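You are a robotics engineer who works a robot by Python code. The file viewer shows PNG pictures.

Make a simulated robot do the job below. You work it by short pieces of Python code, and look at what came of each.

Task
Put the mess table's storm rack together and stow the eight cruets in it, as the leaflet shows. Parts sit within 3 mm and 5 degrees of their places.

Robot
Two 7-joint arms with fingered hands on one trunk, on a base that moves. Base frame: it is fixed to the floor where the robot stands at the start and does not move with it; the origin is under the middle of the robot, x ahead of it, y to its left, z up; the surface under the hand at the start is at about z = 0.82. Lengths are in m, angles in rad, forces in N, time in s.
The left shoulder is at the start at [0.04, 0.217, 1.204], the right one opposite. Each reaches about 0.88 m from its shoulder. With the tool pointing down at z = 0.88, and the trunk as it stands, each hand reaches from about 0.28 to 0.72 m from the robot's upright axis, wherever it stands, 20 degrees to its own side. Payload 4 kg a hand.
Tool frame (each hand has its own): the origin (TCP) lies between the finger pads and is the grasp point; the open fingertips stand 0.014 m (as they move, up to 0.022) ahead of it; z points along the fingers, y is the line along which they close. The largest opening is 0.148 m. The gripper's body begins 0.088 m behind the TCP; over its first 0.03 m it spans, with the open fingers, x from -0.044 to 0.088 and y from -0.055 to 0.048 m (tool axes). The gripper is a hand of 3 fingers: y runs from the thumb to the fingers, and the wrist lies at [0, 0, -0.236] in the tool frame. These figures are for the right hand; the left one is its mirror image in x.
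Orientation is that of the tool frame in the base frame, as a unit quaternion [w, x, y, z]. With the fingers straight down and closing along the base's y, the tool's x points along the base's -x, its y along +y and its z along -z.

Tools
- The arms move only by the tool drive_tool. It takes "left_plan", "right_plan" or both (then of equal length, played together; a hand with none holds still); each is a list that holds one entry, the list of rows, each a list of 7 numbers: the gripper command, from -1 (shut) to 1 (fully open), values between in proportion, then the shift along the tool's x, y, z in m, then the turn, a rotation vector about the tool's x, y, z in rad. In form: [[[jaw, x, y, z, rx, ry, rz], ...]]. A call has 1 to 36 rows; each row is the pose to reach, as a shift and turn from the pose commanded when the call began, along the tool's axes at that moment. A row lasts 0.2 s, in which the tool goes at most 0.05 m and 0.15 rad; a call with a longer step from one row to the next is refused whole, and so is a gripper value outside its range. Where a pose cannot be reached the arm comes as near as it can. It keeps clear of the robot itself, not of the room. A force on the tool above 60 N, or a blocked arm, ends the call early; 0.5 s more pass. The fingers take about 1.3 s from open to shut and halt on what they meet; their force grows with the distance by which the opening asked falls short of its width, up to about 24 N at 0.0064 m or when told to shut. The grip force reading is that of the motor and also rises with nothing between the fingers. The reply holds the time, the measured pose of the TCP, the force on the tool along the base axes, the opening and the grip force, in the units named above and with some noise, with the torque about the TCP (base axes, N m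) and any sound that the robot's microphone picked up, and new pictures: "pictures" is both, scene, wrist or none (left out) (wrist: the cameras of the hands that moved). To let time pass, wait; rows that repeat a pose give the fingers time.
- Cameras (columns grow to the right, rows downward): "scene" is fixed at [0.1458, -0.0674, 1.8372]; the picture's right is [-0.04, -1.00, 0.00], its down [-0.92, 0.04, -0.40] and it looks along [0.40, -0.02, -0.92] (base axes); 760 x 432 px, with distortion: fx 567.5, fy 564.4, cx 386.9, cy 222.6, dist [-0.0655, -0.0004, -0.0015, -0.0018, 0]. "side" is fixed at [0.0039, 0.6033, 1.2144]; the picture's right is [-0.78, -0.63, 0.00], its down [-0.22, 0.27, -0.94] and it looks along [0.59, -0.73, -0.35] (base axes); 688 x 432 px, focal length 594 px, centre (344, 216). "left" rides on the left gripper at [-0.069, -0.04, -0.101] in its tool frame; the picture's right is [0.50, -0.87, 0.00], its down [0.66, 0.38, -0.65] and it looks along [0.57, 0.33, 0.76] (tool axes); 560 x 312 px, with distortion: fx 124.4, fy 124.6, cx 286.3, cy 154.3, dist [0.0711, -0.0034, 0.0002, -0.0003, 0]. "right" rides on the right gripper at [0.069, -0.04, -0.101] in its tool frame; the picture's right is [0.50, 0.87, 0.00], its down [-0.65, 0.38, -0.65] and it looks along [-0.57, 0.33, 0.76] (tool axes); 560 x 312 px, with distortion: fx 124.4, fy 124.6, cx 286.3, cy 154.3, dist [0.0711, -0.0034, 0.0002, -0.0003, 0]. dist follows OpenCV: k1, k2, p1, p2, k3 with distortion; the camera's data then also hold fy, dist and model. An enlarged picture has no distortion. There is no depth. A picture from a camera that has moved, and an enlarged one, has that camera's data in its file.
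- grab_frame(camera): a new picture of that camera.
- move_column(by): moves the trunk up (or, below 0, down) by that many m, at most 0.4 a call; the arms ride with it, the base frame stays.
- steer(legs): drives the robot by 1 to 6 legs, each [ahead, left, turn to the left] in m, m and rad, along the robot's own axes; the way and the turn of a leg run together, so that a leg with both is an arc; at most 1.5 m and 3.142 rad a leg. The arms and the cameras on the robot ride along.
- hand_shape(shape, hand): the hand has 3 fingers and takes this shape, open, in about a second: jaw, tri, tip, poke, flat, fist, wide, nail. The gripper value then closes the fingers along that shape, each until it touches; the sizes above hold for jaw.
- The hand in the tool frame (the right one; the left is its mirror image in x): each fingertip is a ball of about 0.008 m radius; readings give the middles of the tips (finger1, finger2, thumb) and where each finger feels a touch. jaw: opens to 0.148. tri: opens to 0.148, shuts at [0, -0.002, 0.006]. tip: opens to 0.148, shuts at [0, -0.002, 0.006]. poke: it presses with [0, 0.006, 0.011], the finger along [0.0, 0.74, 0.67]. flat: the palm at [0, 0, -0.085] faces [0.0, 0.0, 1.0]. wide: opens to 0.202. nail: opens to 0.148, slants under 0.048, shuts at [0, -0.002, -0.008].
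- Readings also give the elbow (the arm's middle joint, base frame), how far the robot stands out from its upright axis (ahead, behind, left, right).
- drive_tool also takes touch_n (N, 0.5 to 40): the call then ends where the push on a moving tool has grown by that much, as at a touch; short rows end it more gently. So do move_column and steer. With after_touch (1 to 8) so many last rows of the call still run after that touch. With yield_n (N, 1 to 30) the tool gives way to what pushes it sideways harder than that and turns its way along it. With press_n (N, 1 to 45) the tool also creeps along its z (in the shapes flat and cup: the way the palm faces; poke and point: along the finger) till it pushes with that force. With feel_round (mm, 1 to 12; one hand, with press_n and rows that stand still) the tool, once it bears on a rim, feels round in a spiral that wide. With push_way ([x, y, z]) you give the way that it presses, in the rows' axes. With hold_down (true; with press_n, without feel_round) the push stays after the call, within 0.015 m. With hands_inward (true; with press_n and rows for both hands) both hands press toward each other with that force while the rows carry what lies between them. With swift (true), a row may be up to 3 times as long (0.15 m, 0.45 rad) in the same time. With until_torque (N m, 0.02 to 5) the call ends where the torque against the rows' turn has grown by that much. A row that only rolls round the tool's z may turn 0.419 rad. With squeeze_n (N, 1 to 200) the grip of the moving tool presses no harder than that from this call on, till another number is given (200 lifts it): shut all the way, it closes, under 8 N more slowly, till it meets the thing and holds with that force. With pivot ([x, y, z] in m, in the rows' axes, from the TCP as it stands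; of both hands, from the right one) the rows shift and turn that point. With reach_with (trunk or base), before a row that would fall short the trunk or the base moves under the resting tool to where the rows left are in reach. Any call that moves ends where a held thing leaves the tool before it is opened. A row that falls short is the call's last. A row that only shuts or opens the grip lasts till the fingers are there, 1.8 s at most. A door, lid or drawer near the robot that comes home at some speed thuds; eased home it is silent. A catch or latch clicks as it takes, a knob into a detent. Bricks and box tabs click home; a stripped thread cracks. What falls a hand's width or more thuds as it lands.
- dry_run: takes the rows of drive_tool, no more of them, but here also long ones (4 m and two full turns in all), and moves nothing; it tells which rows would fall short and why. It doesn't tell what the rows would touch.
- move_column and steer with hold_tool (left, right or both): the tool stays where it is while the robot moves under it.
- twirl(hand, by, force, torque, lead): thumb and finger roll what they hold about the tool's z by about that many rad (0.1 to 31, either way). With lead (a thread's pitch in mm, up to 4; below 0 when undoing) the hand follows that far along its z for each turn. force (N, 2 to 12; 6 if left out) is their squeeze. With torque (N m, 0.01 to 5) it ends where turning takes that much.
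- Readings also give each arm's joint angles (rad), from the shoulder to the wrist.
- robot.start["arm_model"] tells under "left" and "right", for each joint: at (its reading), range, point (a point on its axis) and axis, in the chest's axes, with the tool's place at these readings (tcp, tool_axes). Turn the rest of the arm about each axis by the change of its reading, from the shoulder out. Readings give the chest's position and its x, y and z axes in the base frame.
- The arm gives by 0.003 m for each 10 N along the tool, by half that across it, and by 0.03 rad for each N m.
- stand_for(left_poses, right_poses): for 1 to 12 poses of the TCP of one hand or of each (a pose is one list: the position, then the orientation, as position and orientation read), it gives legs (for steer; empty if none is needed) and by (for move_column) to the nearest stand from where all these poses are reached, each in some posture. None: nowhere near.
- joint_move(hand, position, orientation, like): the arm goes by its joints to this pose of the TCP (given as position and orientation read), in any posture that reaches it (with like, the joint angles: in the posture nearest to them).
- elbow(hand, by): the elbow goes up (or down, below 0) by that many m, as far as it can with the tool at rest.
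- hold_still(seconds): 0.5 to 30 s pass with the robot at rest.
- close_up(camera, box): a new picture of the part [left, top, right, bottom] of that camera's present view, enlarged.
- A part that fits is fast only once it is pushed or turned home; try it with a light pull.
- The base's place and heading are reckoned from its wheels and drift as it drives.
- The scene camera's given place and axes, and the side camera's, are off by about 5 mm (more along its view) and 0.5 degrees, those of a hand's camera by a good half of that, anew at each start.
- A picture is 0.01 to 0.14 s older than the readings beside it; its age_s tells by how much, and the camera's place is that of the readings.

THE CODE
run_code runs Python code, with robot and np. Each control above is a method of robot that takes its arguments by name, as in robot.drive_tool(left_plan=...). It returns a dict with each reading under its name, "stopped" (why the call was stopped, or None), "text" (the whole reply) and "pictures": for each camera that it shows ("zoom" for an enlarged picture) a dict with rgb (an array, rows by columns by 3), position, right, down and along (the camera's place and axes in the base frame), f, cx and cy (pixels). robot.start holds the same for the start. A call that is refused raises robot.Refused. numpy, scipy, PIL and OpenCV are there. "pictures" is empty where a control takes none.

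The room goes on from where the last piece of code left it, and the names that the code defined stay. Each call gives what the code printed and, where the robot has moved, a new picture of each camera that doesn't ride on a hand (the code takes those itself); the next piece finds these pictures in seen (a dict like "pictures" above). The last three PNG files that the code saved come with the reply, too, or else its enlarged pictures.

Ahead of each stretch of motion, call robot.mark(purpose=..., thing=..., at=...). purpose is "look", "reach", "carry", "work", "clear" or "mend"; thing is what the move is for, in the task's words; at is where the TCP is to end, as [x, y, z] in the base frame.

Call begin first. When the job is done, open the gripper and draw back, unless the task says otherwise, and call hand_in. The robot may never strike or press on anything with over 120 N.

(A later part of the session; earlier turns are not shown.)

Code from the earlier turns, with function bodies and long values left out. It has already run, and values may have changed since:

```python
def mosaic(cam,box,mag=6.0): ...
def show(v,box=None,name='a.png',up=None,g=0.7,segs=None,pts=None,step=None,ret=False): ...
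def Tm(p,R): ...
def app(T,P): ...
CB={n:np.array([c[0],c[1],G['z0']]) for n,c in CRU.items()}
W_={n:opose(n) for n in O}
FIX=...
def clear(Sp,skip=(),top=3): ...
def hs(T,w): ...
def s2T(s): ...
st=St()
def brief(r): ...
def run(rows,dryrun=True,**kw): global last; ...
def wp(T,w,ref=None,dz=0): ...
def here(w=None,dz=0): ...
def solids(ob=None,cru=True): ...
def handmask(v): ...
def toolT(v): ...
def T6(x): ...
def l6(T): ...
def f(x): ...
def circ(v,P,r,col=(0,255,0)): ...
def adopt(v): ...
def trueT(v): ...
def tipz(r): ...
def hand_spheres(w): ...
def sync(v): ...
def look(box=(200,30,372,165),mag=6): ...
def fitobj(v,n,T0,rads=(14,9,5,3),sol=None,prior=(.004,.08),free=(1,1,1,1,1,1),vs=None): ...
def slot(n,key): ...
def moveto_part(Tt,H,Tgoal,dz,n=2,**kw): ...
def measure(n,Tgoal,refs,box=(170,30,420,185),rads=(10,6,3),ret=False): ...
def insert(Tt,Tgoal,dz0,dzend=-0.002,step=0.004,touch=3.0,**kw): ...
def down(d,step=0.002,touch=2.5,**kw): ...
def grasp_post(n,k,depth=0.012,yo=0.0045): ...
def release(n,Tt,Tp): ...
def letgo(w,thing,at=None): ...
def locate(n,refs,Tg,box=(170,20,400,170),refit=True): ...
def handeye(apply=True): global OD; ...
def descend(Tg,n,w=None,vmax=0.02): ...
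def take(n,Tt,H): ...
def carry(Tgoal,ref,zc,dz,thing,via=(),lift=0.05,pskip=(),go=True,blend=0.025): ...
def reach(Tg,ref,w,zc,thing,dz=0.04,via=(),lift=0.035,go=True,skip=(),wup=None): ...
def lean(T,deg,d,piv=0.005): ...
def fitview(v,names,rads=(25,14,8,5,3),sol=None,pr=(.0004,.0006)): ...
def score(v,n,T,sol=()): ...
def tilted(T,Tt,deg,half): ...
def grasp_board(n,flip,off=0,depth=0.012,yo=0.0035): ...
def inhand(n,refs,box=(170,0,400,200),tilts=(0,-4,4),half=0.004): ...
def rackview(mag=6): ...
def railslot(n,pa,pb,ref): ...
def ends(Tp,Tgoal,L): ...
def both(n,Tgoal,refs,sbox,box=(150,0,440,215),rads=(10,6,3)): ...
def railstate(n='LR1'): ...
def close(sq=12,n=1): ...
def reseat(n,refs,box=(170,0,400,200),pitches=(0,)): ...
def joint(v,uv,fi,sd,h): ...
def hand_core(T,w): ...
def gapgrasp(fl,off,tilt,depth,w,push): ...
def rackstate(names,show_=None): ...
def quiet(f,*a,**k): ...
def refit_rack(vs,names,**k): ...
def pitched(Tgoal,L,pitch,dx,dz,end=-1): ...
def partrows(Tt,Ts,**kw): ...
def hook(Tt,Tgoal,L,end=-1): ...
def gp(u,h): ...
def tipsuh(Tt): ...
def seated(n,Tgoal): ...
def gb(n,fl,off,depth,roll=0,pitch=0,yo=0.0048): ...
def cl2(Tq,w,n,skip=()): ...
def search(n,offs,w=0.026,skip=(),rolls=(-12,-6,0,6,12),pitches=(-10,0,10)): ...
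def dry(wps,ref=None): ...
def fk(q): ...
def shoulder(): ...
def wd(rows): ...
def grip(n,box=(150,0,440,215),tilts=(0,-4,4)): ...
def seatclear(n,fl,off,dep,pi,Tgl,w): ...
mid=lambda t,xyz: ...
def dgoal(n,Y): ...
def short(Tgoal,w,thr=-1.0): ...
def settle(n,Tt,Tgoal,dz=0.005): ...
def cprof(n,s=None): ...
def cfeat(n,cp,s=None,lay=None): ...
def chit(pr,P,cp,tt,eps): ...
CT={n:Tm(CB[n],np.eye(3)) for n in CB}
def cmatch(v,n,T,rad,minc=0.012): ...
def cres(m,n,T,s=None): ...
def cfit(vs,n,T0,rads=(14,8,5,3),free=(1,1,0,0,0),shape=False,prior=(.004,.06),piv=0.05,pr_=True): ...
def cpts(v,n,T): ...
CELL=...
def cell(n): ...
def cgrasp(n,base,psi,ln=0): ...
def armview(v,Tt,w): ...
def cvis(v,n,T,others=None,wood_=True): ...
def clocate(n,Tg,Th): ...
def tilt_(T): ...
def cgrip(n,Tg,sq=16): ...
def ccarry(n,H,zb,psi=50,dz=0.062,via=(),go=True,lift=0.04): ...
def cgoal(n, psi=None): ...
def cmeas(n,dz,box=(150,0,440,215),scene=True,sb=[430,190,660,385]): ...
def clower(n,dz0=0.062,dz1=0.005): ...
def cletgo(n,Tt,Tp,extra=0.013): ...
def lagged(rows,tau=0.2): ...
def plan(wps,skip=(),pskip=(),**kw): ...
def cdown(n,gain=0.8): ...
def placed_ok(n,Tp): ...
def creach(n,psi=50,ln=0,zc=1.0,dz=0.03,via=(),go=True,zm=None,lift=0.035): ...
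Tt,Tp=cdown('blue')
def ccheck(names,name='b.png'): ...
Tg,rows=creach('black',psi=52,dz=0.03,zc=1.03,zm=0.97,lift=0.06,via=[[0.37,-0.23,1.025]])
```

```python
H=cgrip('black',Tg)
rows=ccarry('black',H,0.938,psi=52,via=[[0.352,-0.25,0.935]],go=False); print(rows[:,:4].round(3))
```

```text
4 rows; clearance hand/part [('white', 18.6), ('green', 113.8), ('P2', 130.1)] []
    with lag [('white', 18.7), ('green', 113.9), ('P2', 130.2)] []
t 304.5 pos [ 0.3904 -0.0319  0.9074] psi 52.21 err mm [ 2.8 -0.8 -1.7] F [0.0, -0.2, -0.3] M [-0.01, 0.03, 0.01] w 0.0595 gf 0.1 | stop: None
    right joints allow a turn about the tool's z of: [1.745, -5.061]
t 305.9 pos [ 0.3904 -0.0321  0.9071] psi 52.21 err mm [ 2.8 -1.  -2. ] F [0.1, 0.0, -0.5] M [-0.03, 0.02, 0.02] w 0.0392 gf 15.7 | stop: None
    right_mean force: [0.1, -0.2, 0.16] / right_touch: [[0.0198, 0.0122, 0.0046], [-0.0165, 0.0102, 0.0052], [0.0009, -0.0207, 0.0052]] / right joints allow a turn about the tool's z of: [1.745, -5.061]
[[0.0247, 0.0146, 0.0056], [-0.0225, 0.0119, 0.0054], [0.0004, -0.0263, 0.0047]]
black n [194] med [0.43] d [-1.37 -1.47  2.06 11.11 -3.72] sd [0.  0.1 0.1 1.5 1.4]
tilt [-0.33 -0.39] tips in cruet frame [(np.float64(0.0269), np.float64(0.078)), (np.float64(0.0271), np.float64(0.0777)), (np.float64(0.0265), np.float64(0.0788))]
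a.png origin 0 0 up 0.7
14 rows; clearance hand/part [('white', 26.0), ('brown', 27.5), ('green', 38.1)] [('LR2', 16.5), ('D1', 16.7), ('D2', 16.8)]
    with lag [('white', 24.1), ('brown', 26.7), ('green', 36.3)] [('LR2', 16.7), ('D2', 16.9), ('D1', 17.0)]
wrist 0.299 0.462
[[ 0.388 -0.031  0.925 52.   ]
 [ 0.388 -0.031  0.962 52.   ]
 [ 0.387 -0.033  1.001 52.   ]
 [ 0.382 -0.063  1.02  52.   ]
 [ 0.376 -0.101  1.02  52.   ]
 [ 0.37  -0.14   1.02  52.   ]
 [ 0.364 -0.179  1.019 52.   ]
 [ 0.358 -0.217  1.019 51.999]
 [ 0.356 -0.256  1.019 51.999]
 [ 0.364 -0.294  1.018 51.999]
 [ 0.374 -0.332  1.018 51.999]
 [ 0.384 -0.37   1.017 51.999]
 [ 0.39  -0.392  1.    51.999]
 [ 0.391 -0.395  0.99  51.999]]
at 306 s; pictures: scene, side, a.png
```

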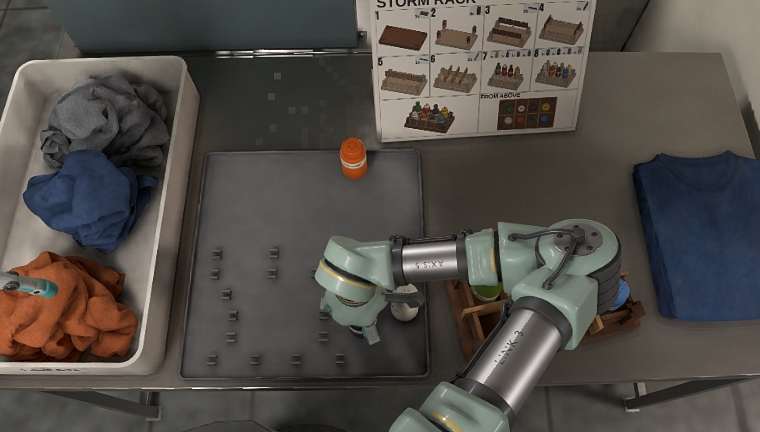

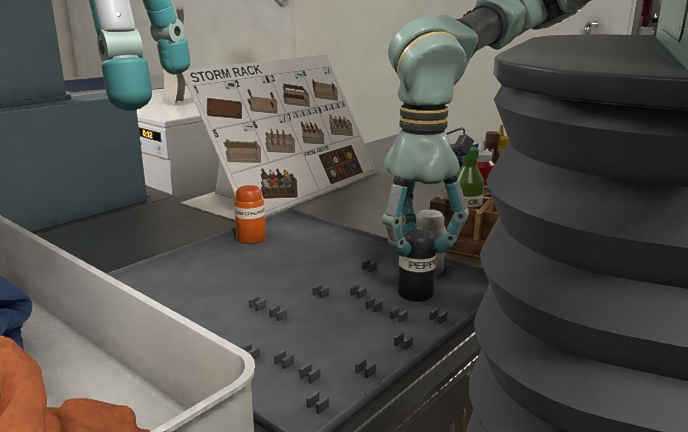

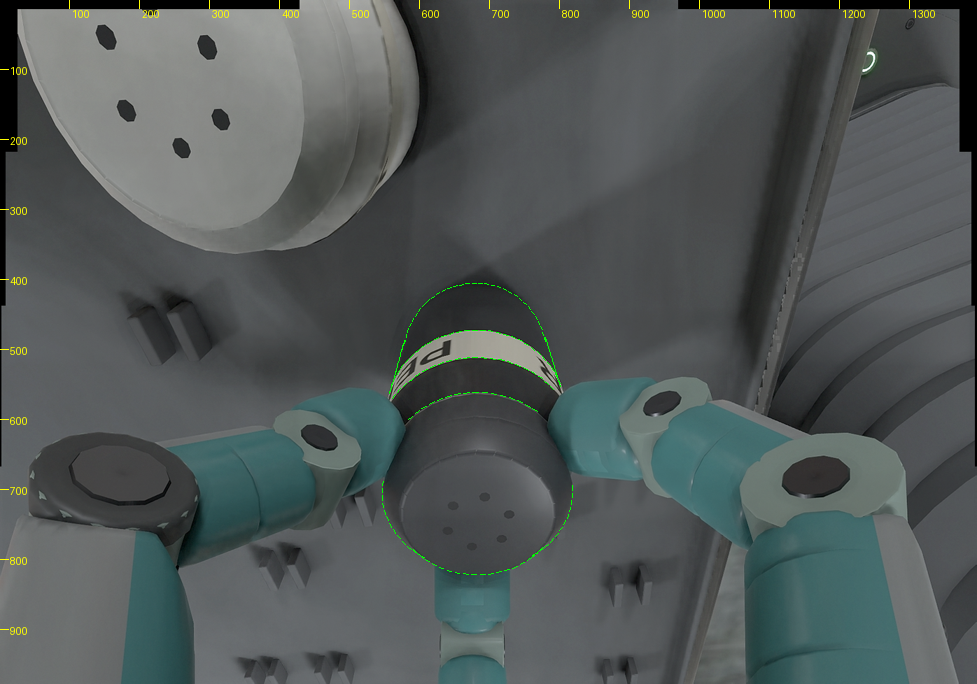

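```python
Tt,Tp=ccarry('black',H,0.942,psi=52,via=[[0.352,-0.25,0.936]])
```

```text
14 rows; clearance hand/part [('white', 26.1), ('brown', 27.5), ('green', 38.9)] [('LR2', 16.5), ('D1', 16.7), ('D2', 16.8)]
    with lag [('white', 24.1), ('brown', 26.7), ('green', 37.3)] [('LR2', 16.7), ('D2', 16.9), ('D1', 17.0)]
wrist 0.299 0.462
t 309.2 pos [ 0.3944 -0.3947  0.9903] psi 51.85 err mm [ 3.4 -0.1 -0.1] F [-0.3, -0.6, -0.2] M [0.0, -0.02, -0.01] w 0.0393 gf 16.0 | stop: None
    right_touch: [[0.0193, 0.0119, 0.0047], [-0.0166, 0.0102, 0.0041], [0.0014, -0.0211, 0.0042]] / right joints allow a turn about the tool's z of: [2.618, -3.491]
slip mm [ 0.1 -0.1  0.3] deg [-0.02 -0.   -0.  ]
view n 636 med 0.38 dv [-0.   0.1 -1.8 -0.9  0.3  0.7]
hand: base vs cell (rack axes) mm [ 1.4  1.4 -1.6] tilt [-0.03  0.11]
black n [121] med [0.19] d [-0.26  0.18] sd [0. 0.]
scene: base vs cell (rack axes) mm [ 1.2  1.6 -1.6] tilt [-0.03  0.11]
at 309 s; pictures: scene, side, a.png
```

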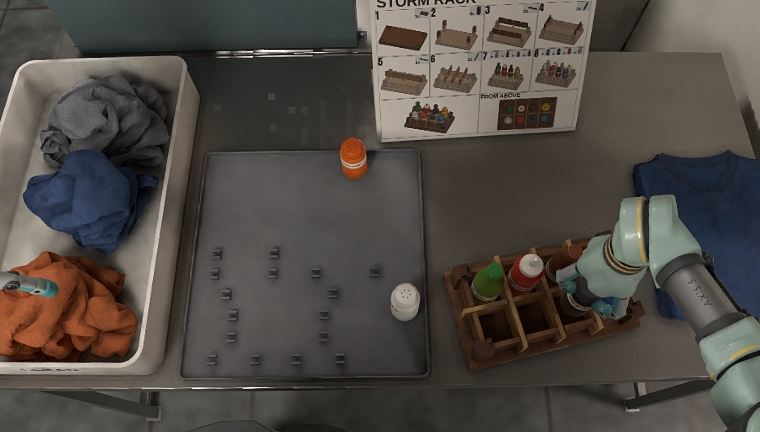

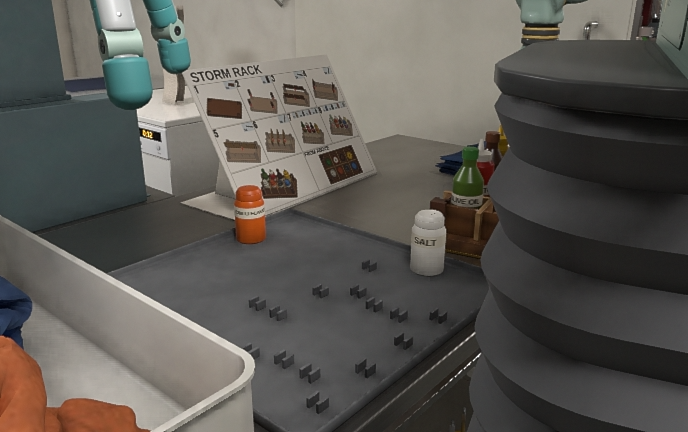

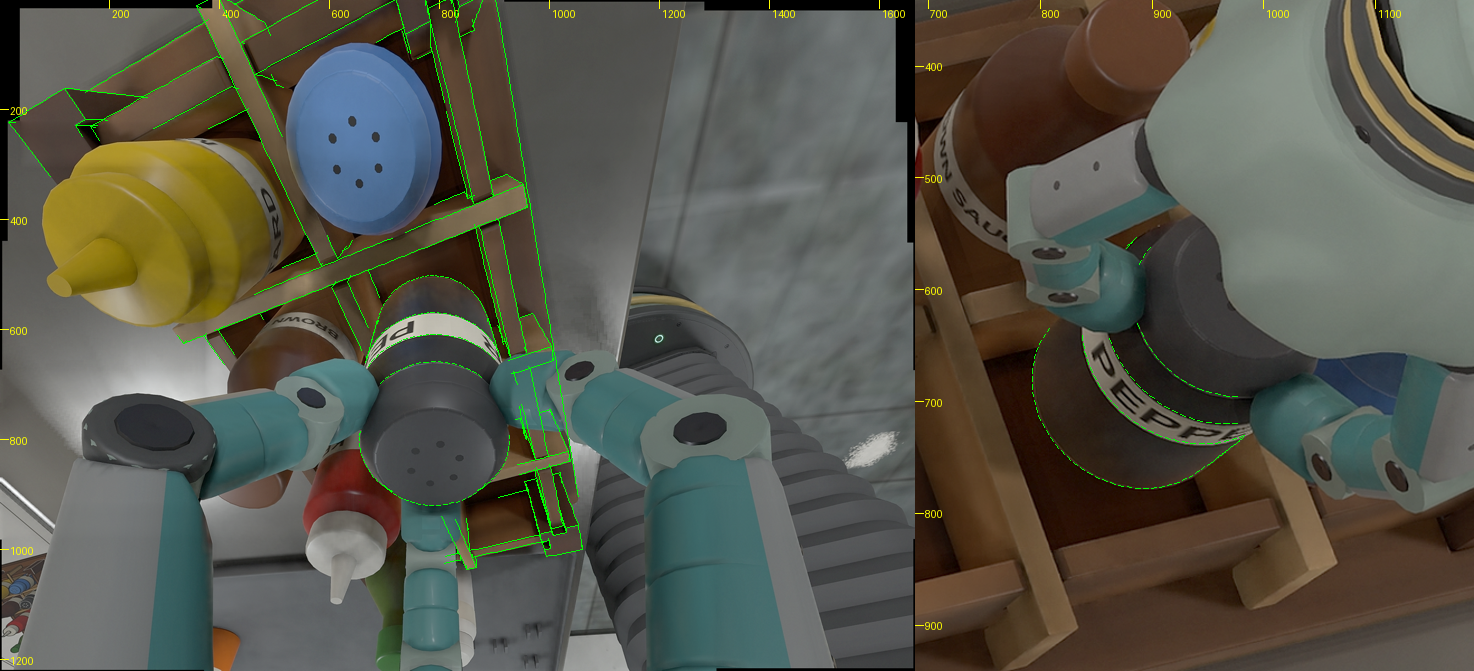

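```python
def clower(n,dz0=0.062,dz1=0.005,bias=(0.0006,0.001)):
    Te=Tm(W_['B'][:3,:3]@[*bias,0],np.eye(3))@cgoal(n)@np.linalg.inv(st.held[1]); a=wp(Te,0,dz=dz0-0.008); b=wp(Te,0,dz=dz1)
    rows=plan([a,b],vmax=0.016,blend=0.003,pskip=['B']); run(rows); return cmeas(n,dz1)
Tt,Tp=clower('black')
```

```text
5 rows; clearance hand/part [('brown', 14.0), ('yellow', 14.1), ('blue', 18.2)] [('D2', 4.8), ('SP', 5.0), ('LR2', 5.7)]
    with lag [('brown', 14.0), ('yellow', 14.2), ('blue', 18.2)] [('D2', 4.8), ('SP', 5.0), ('LR2', 5.7)]
t 310.5 pos [ 0.3929 -0.3963  0.9338] psi 51.70 err mm [ 1.6 -2.9  0.7] F [0.3, -0.3, -0.3] M [0.01, 0.0, -0.01] w 0.0393 gf 15.9 | stop: None
    right_touch: [[0.02, 0.0123, 0.0055], [-0.0172, 0.0105, 0.0052], [0.0003, -0.0211, 0.0054]] / right joints allow a turn about the tool's z of: [2.443, -3.491]
slip mm [ 0. -0. -0.] deg [-0.04 -0.01  0.  ]
view n 501 med 0.44 dv [ 0.5 -0.6 -0.5 -0.9 -0.   0.7]
hand: base vs cell (rack axes) mm [ 0.  -0.3  0.7] tilt [-0.07  0.18]
black n [85] med [0.12] d [-0.18  0.17] sd [0.  0.1]
scene: base vs cell (rack axes) mm [-0.1 -0.1  0.7] tilt [-0.07  0.18]
at 310 s; pictures: scene, side, a.png
```

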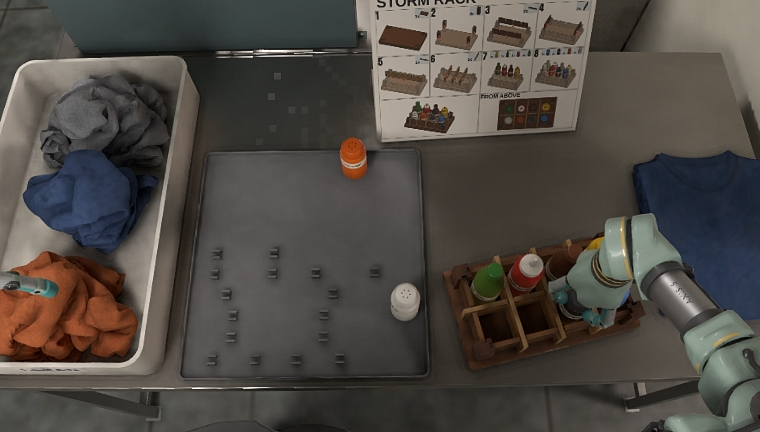

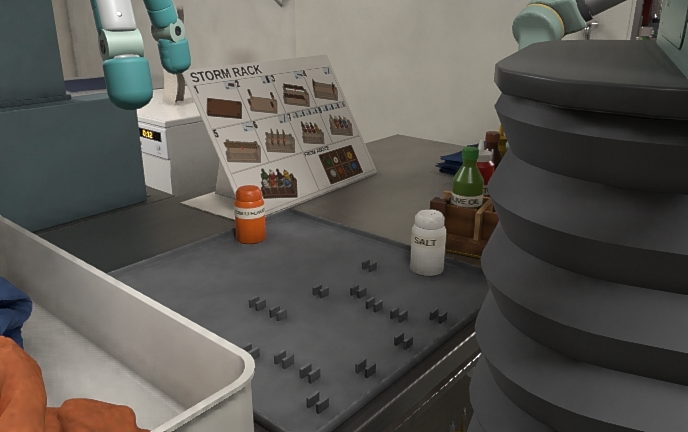

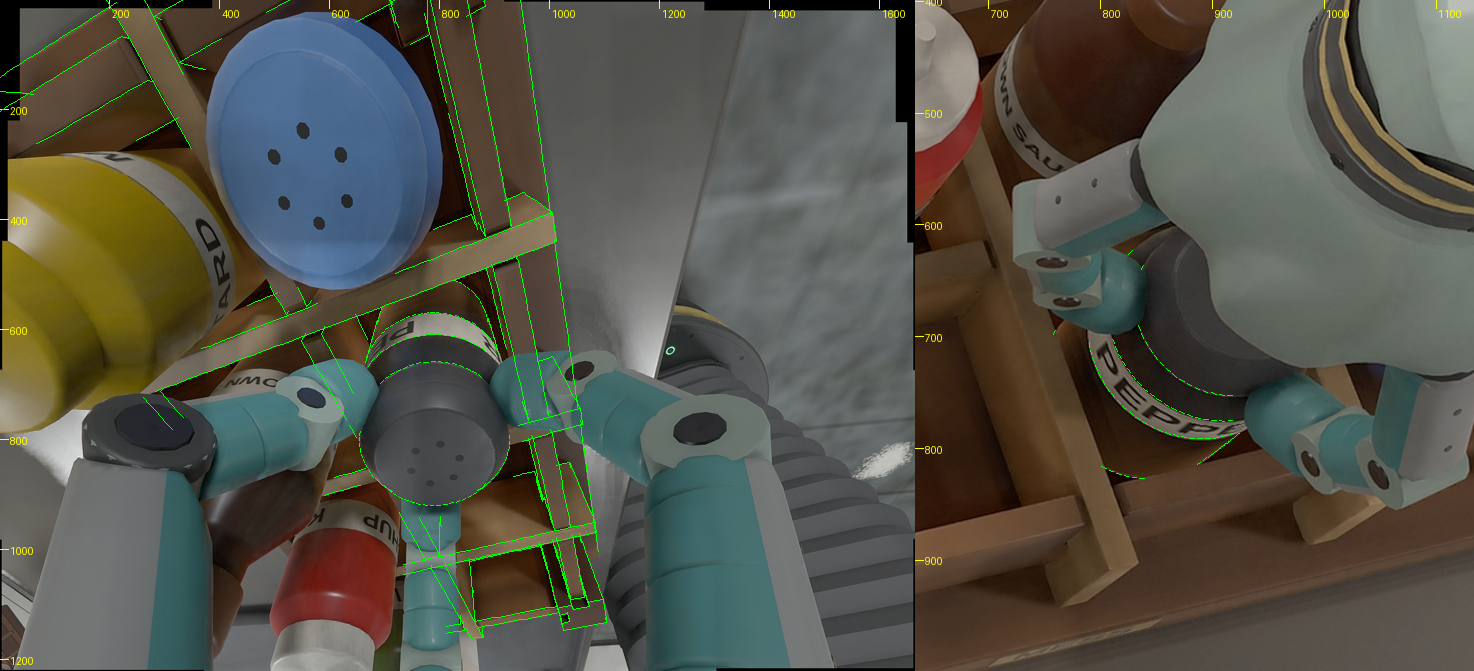

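```python
Tt,Tp=cdown('black')
if placed_ok('black',Tp):
    cletgo('black',Tt,Tp,extra=0.011)
    Tg,rows=creach('orange',psi=54,ln=5,dz=0.03,zc=1.045,zm=0.975,lift=0.08,via=[[0.49,-0.28,1.04]],go=False); print(rows[:,:4].round(3)); print(list(FIX), clear(hs(Tg,0.061),['orange'],3)); print(dry(list(rows)+[wp(Tg,0.061)])[:100])
```

```text
STOPPED
t 312.1 pos [ 0.3923 -0.3969  0.9299] psi 51.85 err mm [0. 0. 0.] F [-0.2, 0.3, -0.1] M [-0.02, -0.02, -0.02] w 0.0393 gf 16.2 | stop: stopped in row 4 (right hand): the force on the tool changed by as much as was asked; the commanded pose now lies on the row's line, as far along as the tool got
    right_touch: [[0.0204, 0.0119, 0.0056], [-0.0169, 0.0097, 0.0058], [0.0016, -0.0204, 0.005]] / right joints allow a turn about the tool's z of: [2.443, -3.491] / stopped in row 4 (right hand): the force on the tool changed by as much as was asked; the commanded pose now lies on the row's line, as far along as the tool got
slip mm [-0.2  0.   0. ] deg [0.03 0.1  0.  ]
view n 468 med 0.44 dv [ 0.1 -1.  -2.3 -0.1  0.5  0.6]
hand: base vs cell (rack axes) mm [0.6 0.7 0.4] tilt [0.04 0.27]
black n [80] med [0.11] d [-0.16  0.26] sd [0.  0.1]
scene: base vs cell (rack axes) mm [0.4 1.  0.4] tilt [0.04 0.27]
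t 313.4 pos [ 0.3922 -0.3968  0.9301] psi 51.85 err mm [ 0.8 -3.5  1.7] F [-0.3, 0.5, 0.3] M [-0.04, 0.03, -0.01] w 0.0544 gf 0.1 | stop: None
    right_mean force: [0.14, -0.33, 0.05] / right joints allow a turn about the tool's z of: [2.443, -3.491]
[[0.0302, 0.017, 0.0065], [-0.0301, 0.0173, 0.0056], [0.0004, -0.0352, 0.0064]]
16 rows; clearance hand/part [('black', 4.1), ('brown', 13.2), ('yellow', 15.0)] []
    with lag [('black', 4.0), ('yellow', 10.9), ('brown', 12.3)] []
wrist 0.45 0.621 [0.628]
[[ 0.391 -0.393  0.946 51.835]
 [ 0.391 -0.393  0.987 51.835]
 [ 0.394 -0.39   1.029 51.852]
 [ 0.418 -0.363  1.043 52.014]
 [ 0.446 -0.331  1.042 52.201]
 [ 0.473 -0.299  1.041 52.387]
 [ 0.501 -0.267  1.036 52.573]
 [ 0.528 -0.236  1.029 52.756]
 [ 0.555 -0.204  1.021 52.939]
 [ 0.582 -0.173  1.013 53.123]
 [ 0.609 -0.141  1.005 53.306]
 [ 0.636 -0.11   0.997 53.489]
 [ 0.663 -0.079  0.989 53.673]
 [ 0.69  -0.047  0.981 53.855]
 [ 0.71  -0.025  0.957 53.987]
 [ 0.711 -0.022  0.939 54.   ]]
['basket', 'leaflet'] [('leaflet', 64.5), ('white', 217.3), ('P2', 232.5)]
every row is in reach
right fingertips at the last pose, as now bent (base frame): [[0.682, -0.039,
at 313 s; pictures: scene, side, a.png
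```

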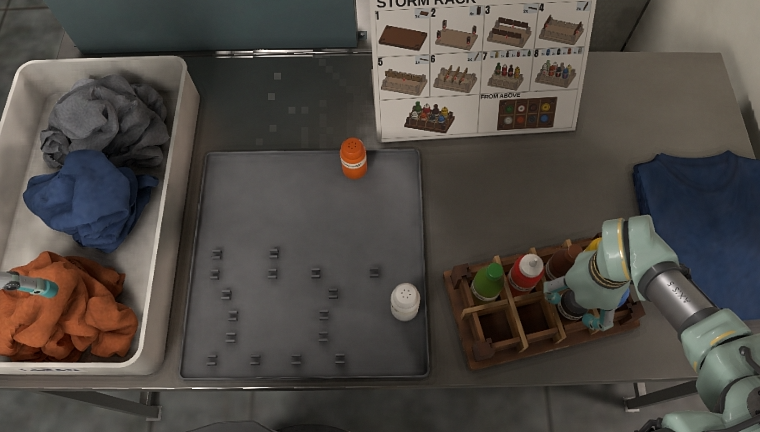

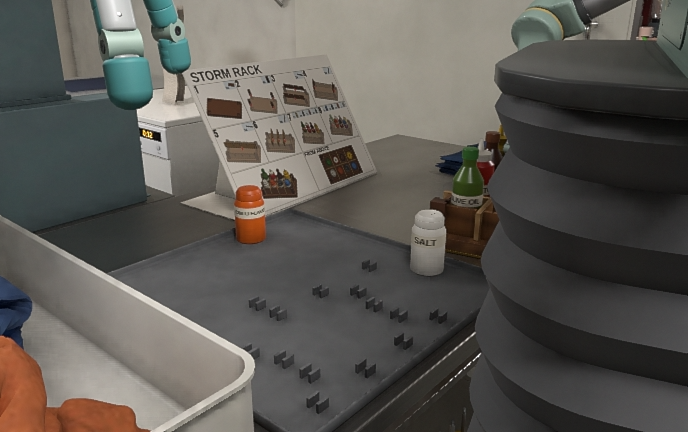

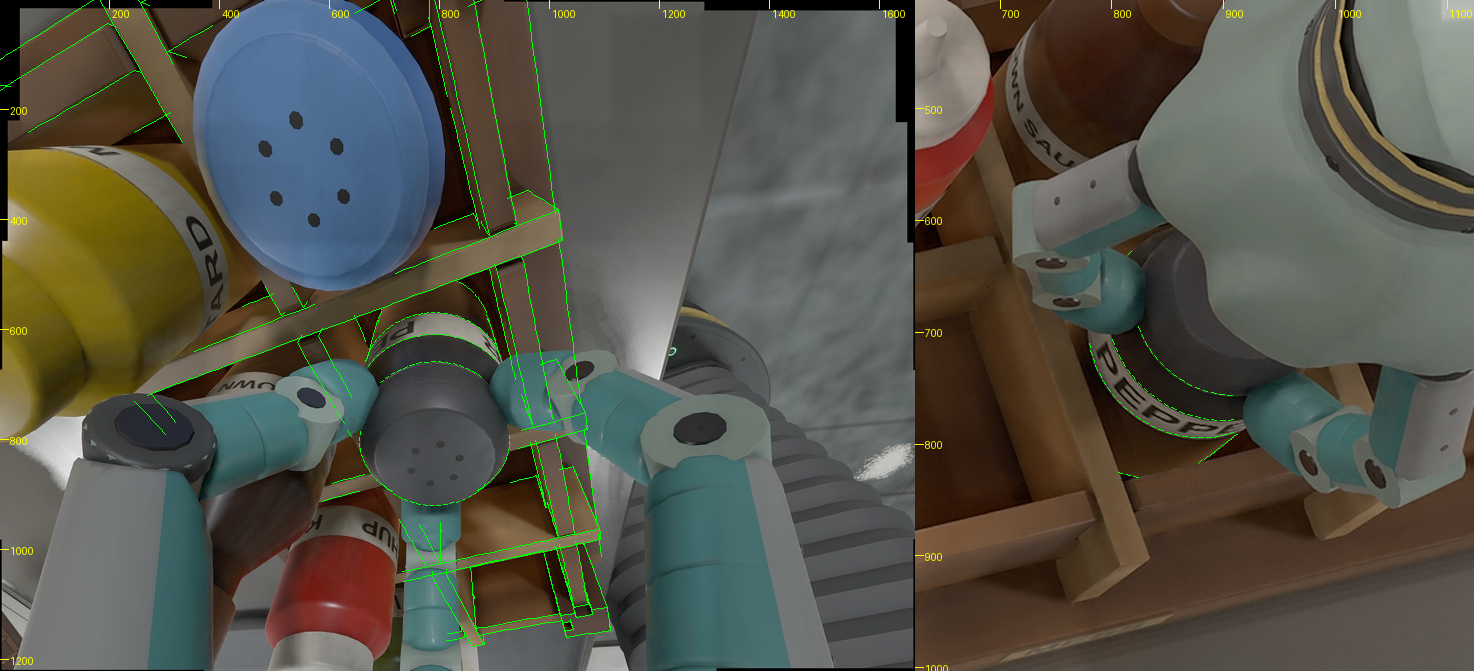

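```python
Tg,rows=creach('orange',psi=54,ln=5,dz=0.03,zc=1.048,zm=0.975,lift=0.08,via=[[0.49,-0.28,1.042]])
ccheck(['yellow','brown','red','green','blue','black'],'b.png')
```

```text
16 rows; clearance hand/part [('black', 4.1), ('brown', 13.2), ('yellow', 15.1)] []
    with lag [('black', 4.0), ('yellow', 10.9), ('brown', 12.3)] []
wrist 0.449 0.621 [0.628]
t 317.1 pos [ 0.7154 -0.0242  0.9411] psi 54.31 err mm [ 3.9 -1.9  2. ] F [-0.1, 0.2, -0.7] M [0.0, 0.01, 0.0] w 0.0607 gf 0.0 | stop: None
    right joints allow a turn about the tool's z of: [2.618, -3.665]
orange n [289] med [0.26] d [0.38 0.7  1.34] sd [0.  0.  0.1]
orange n [289] med [0.26] d [-1.43 -1.22 -2.88] sd [0.  0.  0.1]
tool vs hover mm [1.4 1.2 2.9] score 261
a.png origin 0 0 up 0.7
yellow vs cell mm [0.9 0.6 0. ] n 249 med 0.20
brown vs cell mm [-0.5 -0.7  0. ] n 248 med 0.24
red vs cell mm [1.1 0.1 0. ] n 294 med 0.18
green vs cell mm [-0.8  0.4  0. ] n 75 med 0.52
blue vs cell mm [0.8 0.7 0. ] n 261 med 0.24
black vs cell mm [0.6 0.9 0. ] n 266 med 0.26
b.png origin 0 0 up 0.7
at 317 s; pictures: scene, side, a.png, b.png
```

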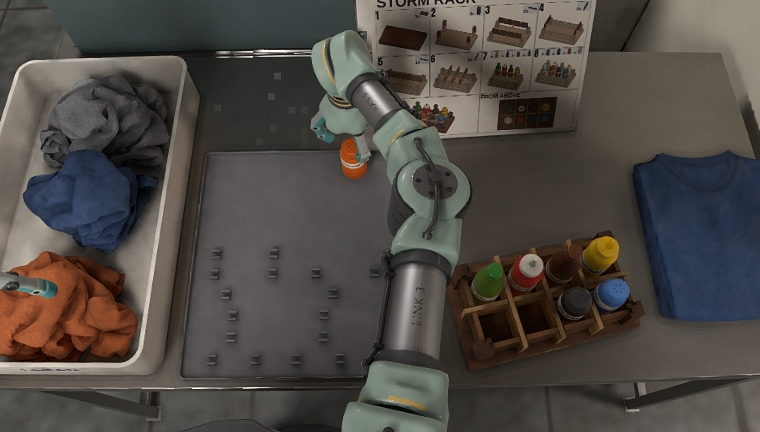

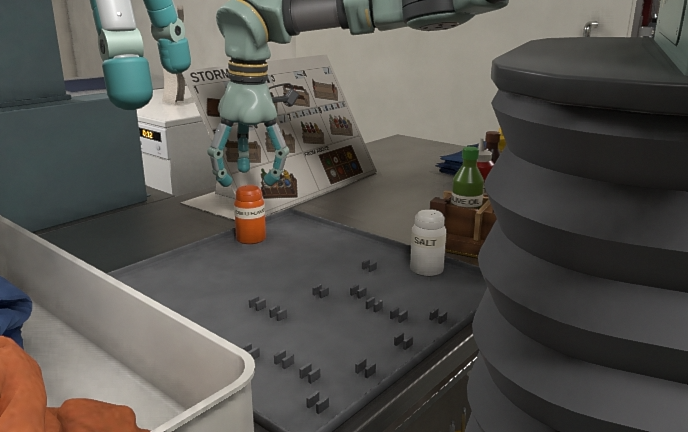

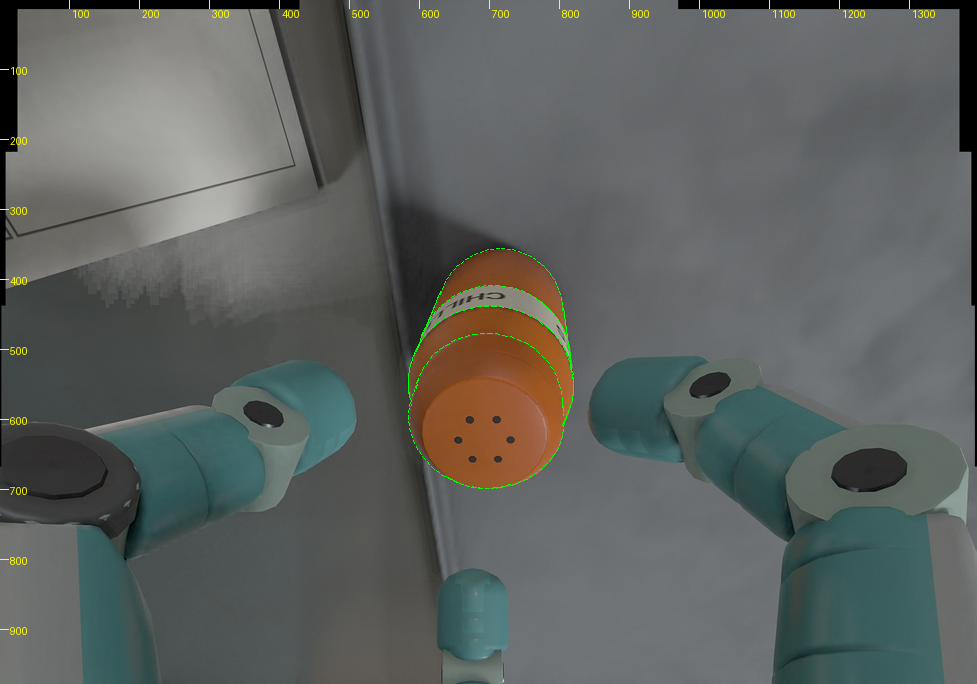

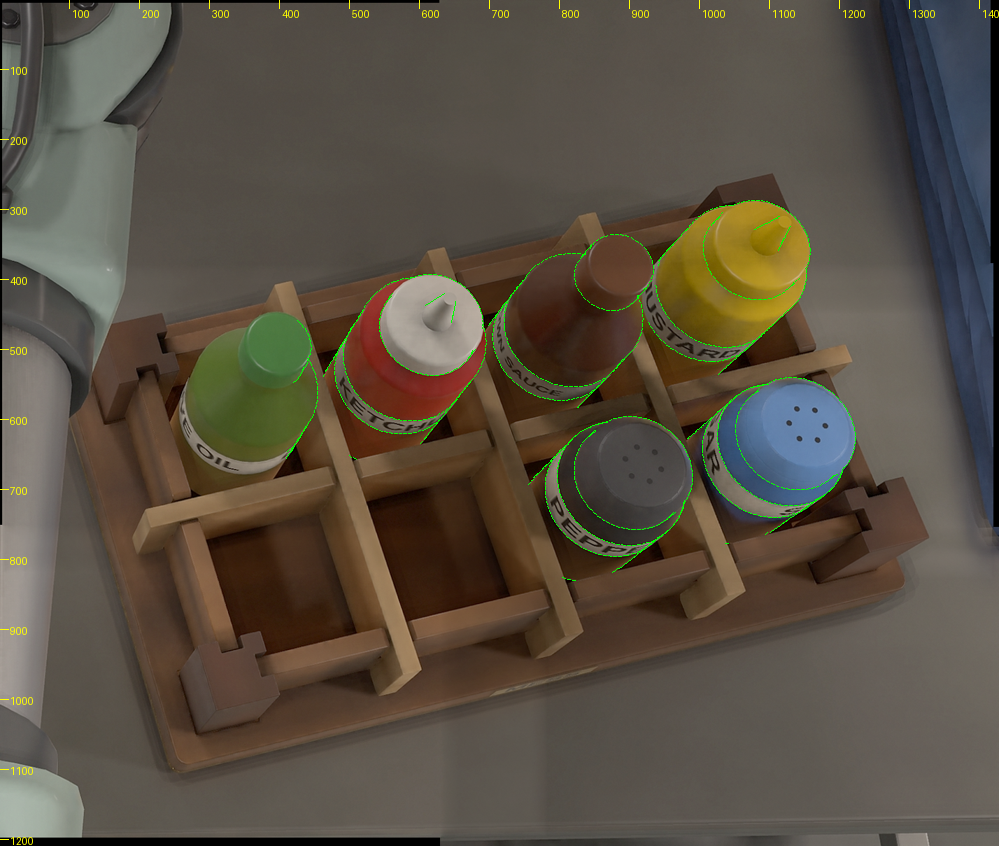

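```python
Tq=Tg.copy(); Tq[2,3]-=0.0005
H=cgrip('orange',Tq)
rows=ccarry('orange',H,0.90,psi=54,via=[[0.53,-0.19,1.008]],go=False); print(rows[:,:4].round(3))
Te=cgoal('orange',54)@np.linalg.inv(H)
for ps in (48,51,54,57,60):
    Te=cgoal('orange',ps)@np.linalg.inv(H); print(ps,clear(hs(Te,0.054),[],3))
```

```text
4 rows; clearance hand/part [('leaflet', 64.3), ('white', 217.2), ('P2', 232.4)] []
    with lag [('leaflet', 64.4), ('white', 217.2), ('P2', 232.4)] []
t 318.8 pos [ 0.7124 -0.0256  0.91  ] psi 53.80 err mm [ 0.9 -3.3  1.4] F [-0.3, 0.2, -0.3] M [0.03, 0.02, 0.0] w 0.0607 gf 0.0 | stop: None
    right joints allow a turn about the tool's z of: [2.443, -3.665]
t 320.3 pos [ 0.7123 -0.0257  0.9099] psi 53.80 err mm [ 0.8 -3.4  1.3] F [0.1, 1.2, -0.2] M [0.02, 0.0, 0.01] w 0.0383 gf 11.0 | stop: None
    right_mean force: [-0.03, 0.37, 0.13] / right_touch: [[0.0169, 0.0096, 0.0057], [-0.02, 0.0109, 0.006], [-0.0007, -0.0221, 0.0047]] / right joints allow a turn about the tool's z of: [2.443, -3.665]
[[0.0224, 0.013, 0.0059], [-0.0238, 0.0132, 0.0063], [0.0004, -0.0258, 0.0065]]
orange n [196] med [0.21] d [ 1.16  0.39  0.12 16.79 -6.47] sd [0.  0.1 0.1 1.  0.9]
tilt [-0.25 -0.77] tips in cruet frame [(np.float64(0.0271), np.float64(0.0772)), (np.float64(0.0267), np.float64(0.0785)), (np.float64(0.0251), np.float64(0.0802))]
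a.png origin 0 0 up 0.7
17 rows; clearance hand/part [('red', 35.2), ('brown', 42.1), ('green', 43.5)] [('LR2', 16.5), ('D2', 16.5), ('D3', 16.6)]
    with lag [('red', 35.5), ('brown', 42.2), ('green', 43.6)] [('red', 16.8), ('D2', 17.0), ('LR2', 17.0)]
wrist 0.384 0.621
[[ 0.711 -0.022  0.926 54.   ]
 [ 0.71  -0.024  0.965 54.   ]
 [ 0.692 -0.04   0.996 54.002]
 [ 0.665 -0.066  1.013 54.005]
 [ 0.637 -0.091  1.029 54.008]
 [ 0.609 -0.117  1.046 54.012]
 [ 0.582 -0.142  1.062 54.015]
 [ 0.554 -0.168  1.078 54.018]
 [ 0.526 -0.194  1.091 54.021]
 [ 0.495 -0.221  1.093 54.024]
 [ 0.465 -0.249  1.093 54.028]
 [ 0.435 -0.276  1.093 54.031]
 [ 0.404 -0.303  1.093 54.035]
 [ 0.378 -0.327  1.078 54.038]
 [ 0.375 -0.33   1.038 54.038]
 [ 0.375 -0.33   1.002 54.038]
 [ 0.375 -0.33   0.992 54.038]]
48 [('black', 10.1), ('LR2', 18.4), ('brown', 19.1)]
51 [('black', 12.0), ('brown', 18.1), ('LR2', 18.4)]
54 [('black', 13.9), ('red', 17.0), ('brown', 17.4)]
57 [('red', 14.9), ('black', 15.8), ('brown', 17.1)]
60 [('red', 12.8), ('brown', 17.1), ('black', 17.8)]
at 320 s; pictures: scene, side, a.png
```

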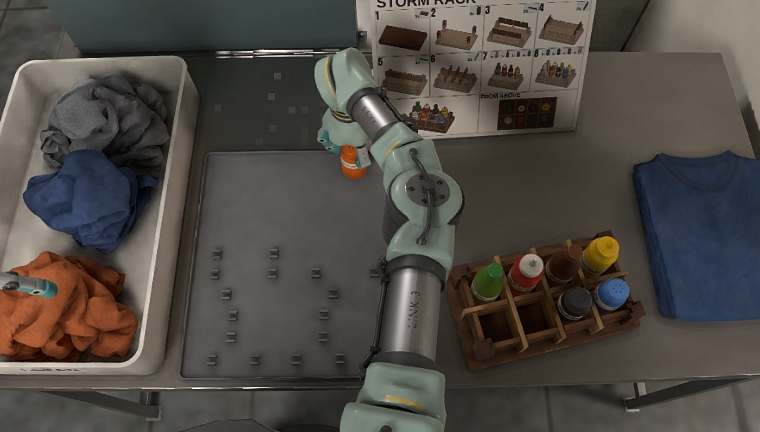

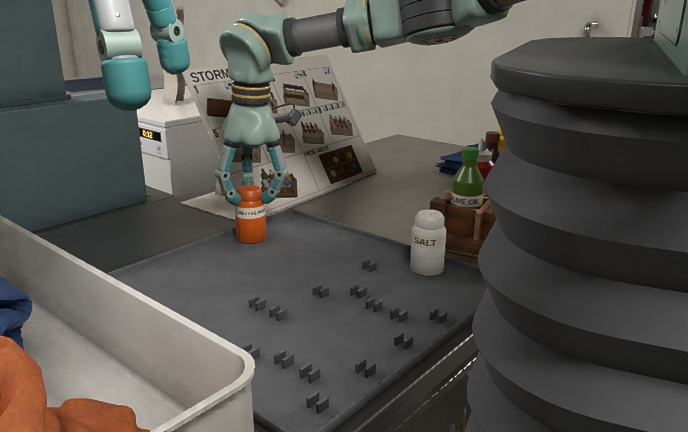

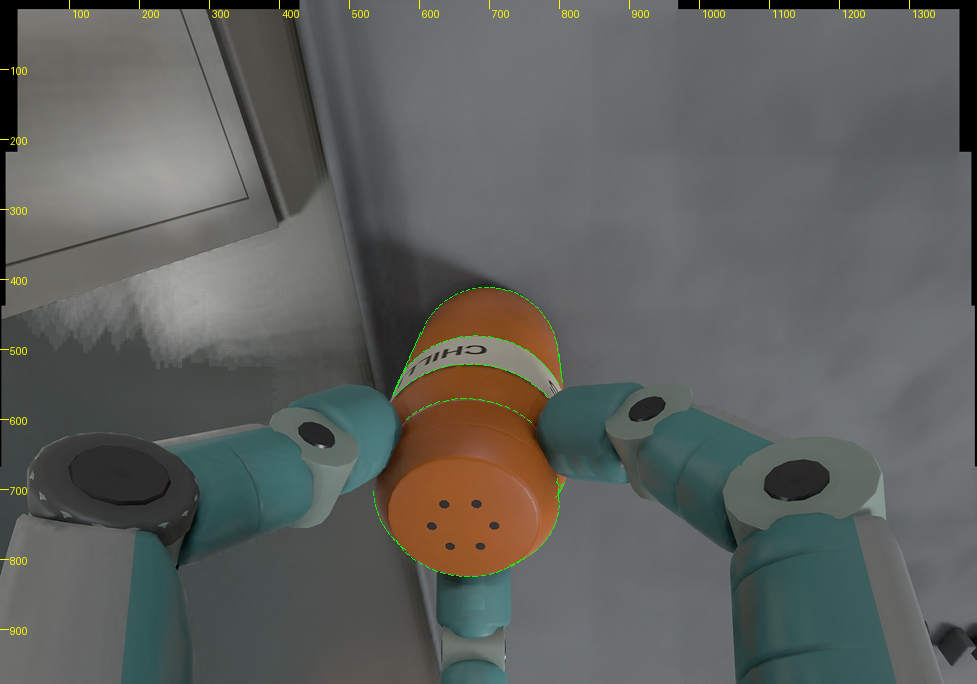

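```python
Tt,Tp=ccarry('orange',H,0.90,psi=55,via=[[0.53,-0.19,1.012]])
```

```text
17 rows; clearance hand/part [('red', 34.9), ('brown', 42.0), ('green', 44.1)] [('LR2', 16.5), ('D2', 16.5), ('D3', 16.6)]
    with lag [('red', 35.1), ('brown', 42.1), ('green', 44.2)] [('red', 16.9), ('D3', 17.0), ('D2', 17.0)]
wrist 0.384 0.621
t 325.1 pos [ 0.3728 -0.3328  0.9918] psi 54.82 err mm [-2.1 -3.1 -0. ] F [0.1, 0.3, -1.4] M [0.01, 0.01, -0.02] w 0.0383 gf 15.8 | stop: None
    right_touch: [[0.0168, 0.0102, 0.0058], [-0.0202, 0.0112, 0.0062], [0.0001, -0.022, 0.0057]] / right joints allow a turn about the tool's z of: [2.967, -3.84]
slip mm [ 0.3 -0.7  0.4] deg [-0.61  0.02 -0.  ]
view n 386 med 0.39 dv [ 0.1 -0.9 -1.5 -0.4  0.3 -0.6]
hand: base vs cell (rack axes) mm [-2.9 -0.1  0.8] tilt [0.03 0.68]
orange n [96] med [0.3] d [-0.3   0.19] sd [0.  0.1]
scene: base vs cell (rack axes) mm [-3.1  0.2  0.8] tilt [0.03 0.68]
at 325 s; pictures: scene, side, a.png
```

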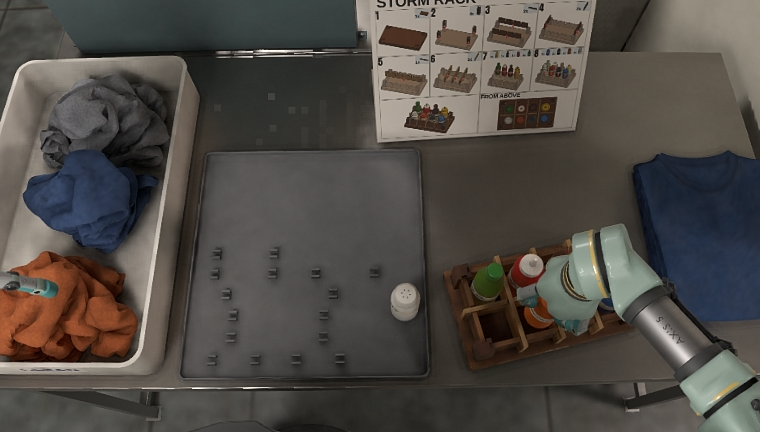

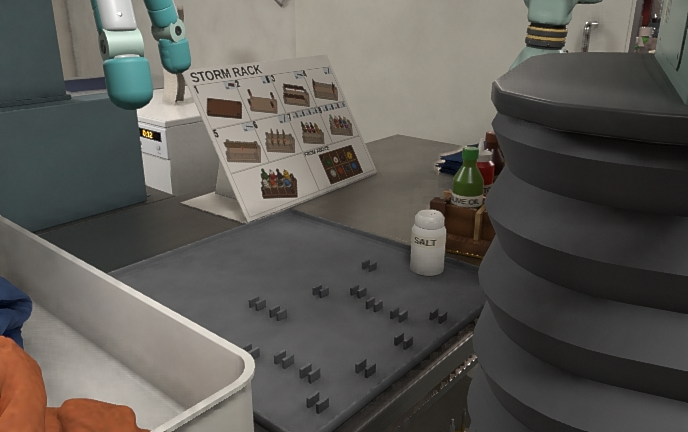

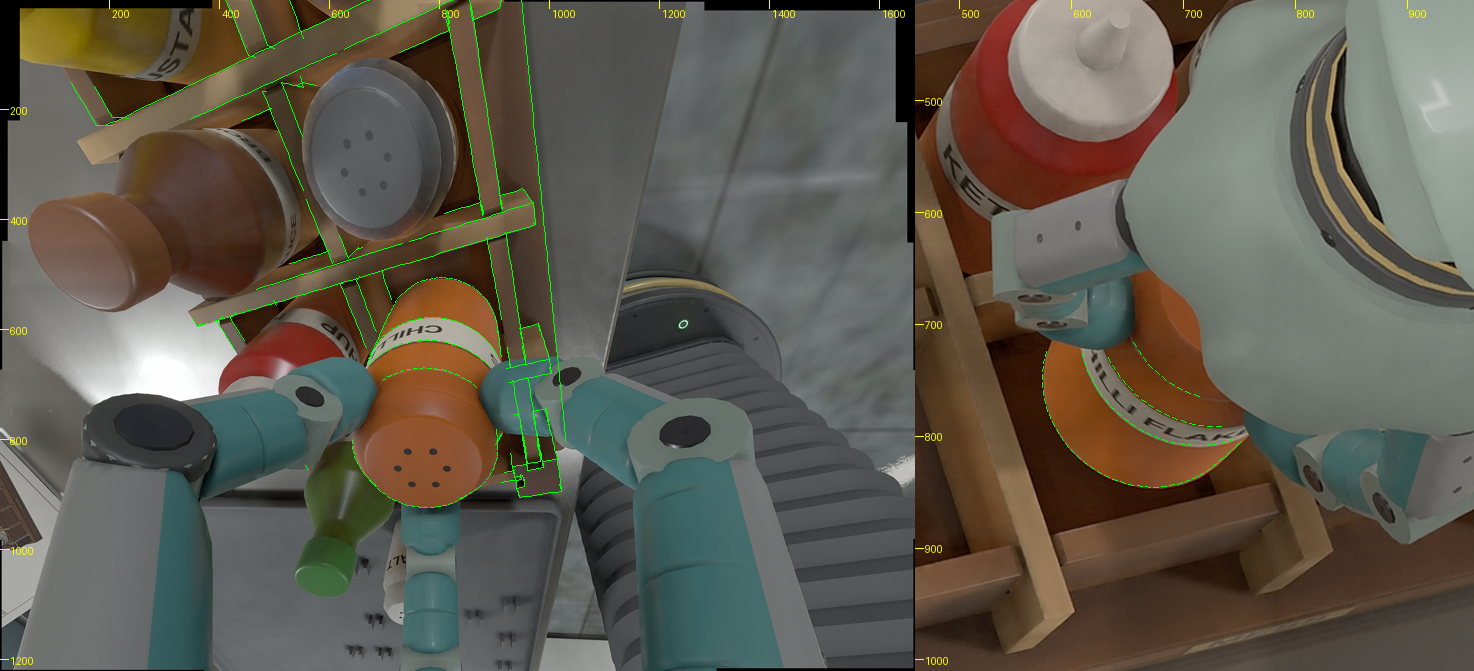

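```python
Tt,Tp=clower('orange',bias=(0.0,0.0008))
```

```text
5 rows; clearance hand/part [('black', 17.6), ('red', 17.9), ('brown', 20.5)] [('D3', 4.4), ('LR2', 5.0), ('SP', 5.5)]
    with lag [('black', 17.7), ('red', 18.0), ('brown', 20.5)] [('D3', 4.4), ('LR2', 4.5), ('SP', 5.5)]
t 326.4 pos [ 0.376  -0.3322  0.933 ] psi 54.82 err mm [ 1.6 -3.  -1.4] F [0.1, -0.7, -0.7] M [-0.02, 0.02, -0.06] w 0.0382 gf 16.3 | stop: None
    right_touch: [[0.0167, 0.0099, 0.006], [-0.0204, 0.0112, 0.0062], [-0.0003, -0.0212, 0.0048]] / right joints allow a turn about the tool's z of: [2.967, -3.84]
slip mm [ 0.1 -0.1 -0.1] deg [-0.07 -0.1  -0.  ]
view n 366 med 0.41 dv [-0.5 -0.4 -1.  -0.6  0.4  1.6]
hand: base vs cell (rack axes) mm [-0.3  0.6 -1. ] tilt [0.08 0.24]
orange n [59] med [0.15] d [-0.07  0.22] sd [0.1 0.1]
scene: base vs cell (rack axes) mm [-0.4  0.9 -1. ] tilt [0.08 0.24]
at 326 s; pictures: scene, side, a.png
```

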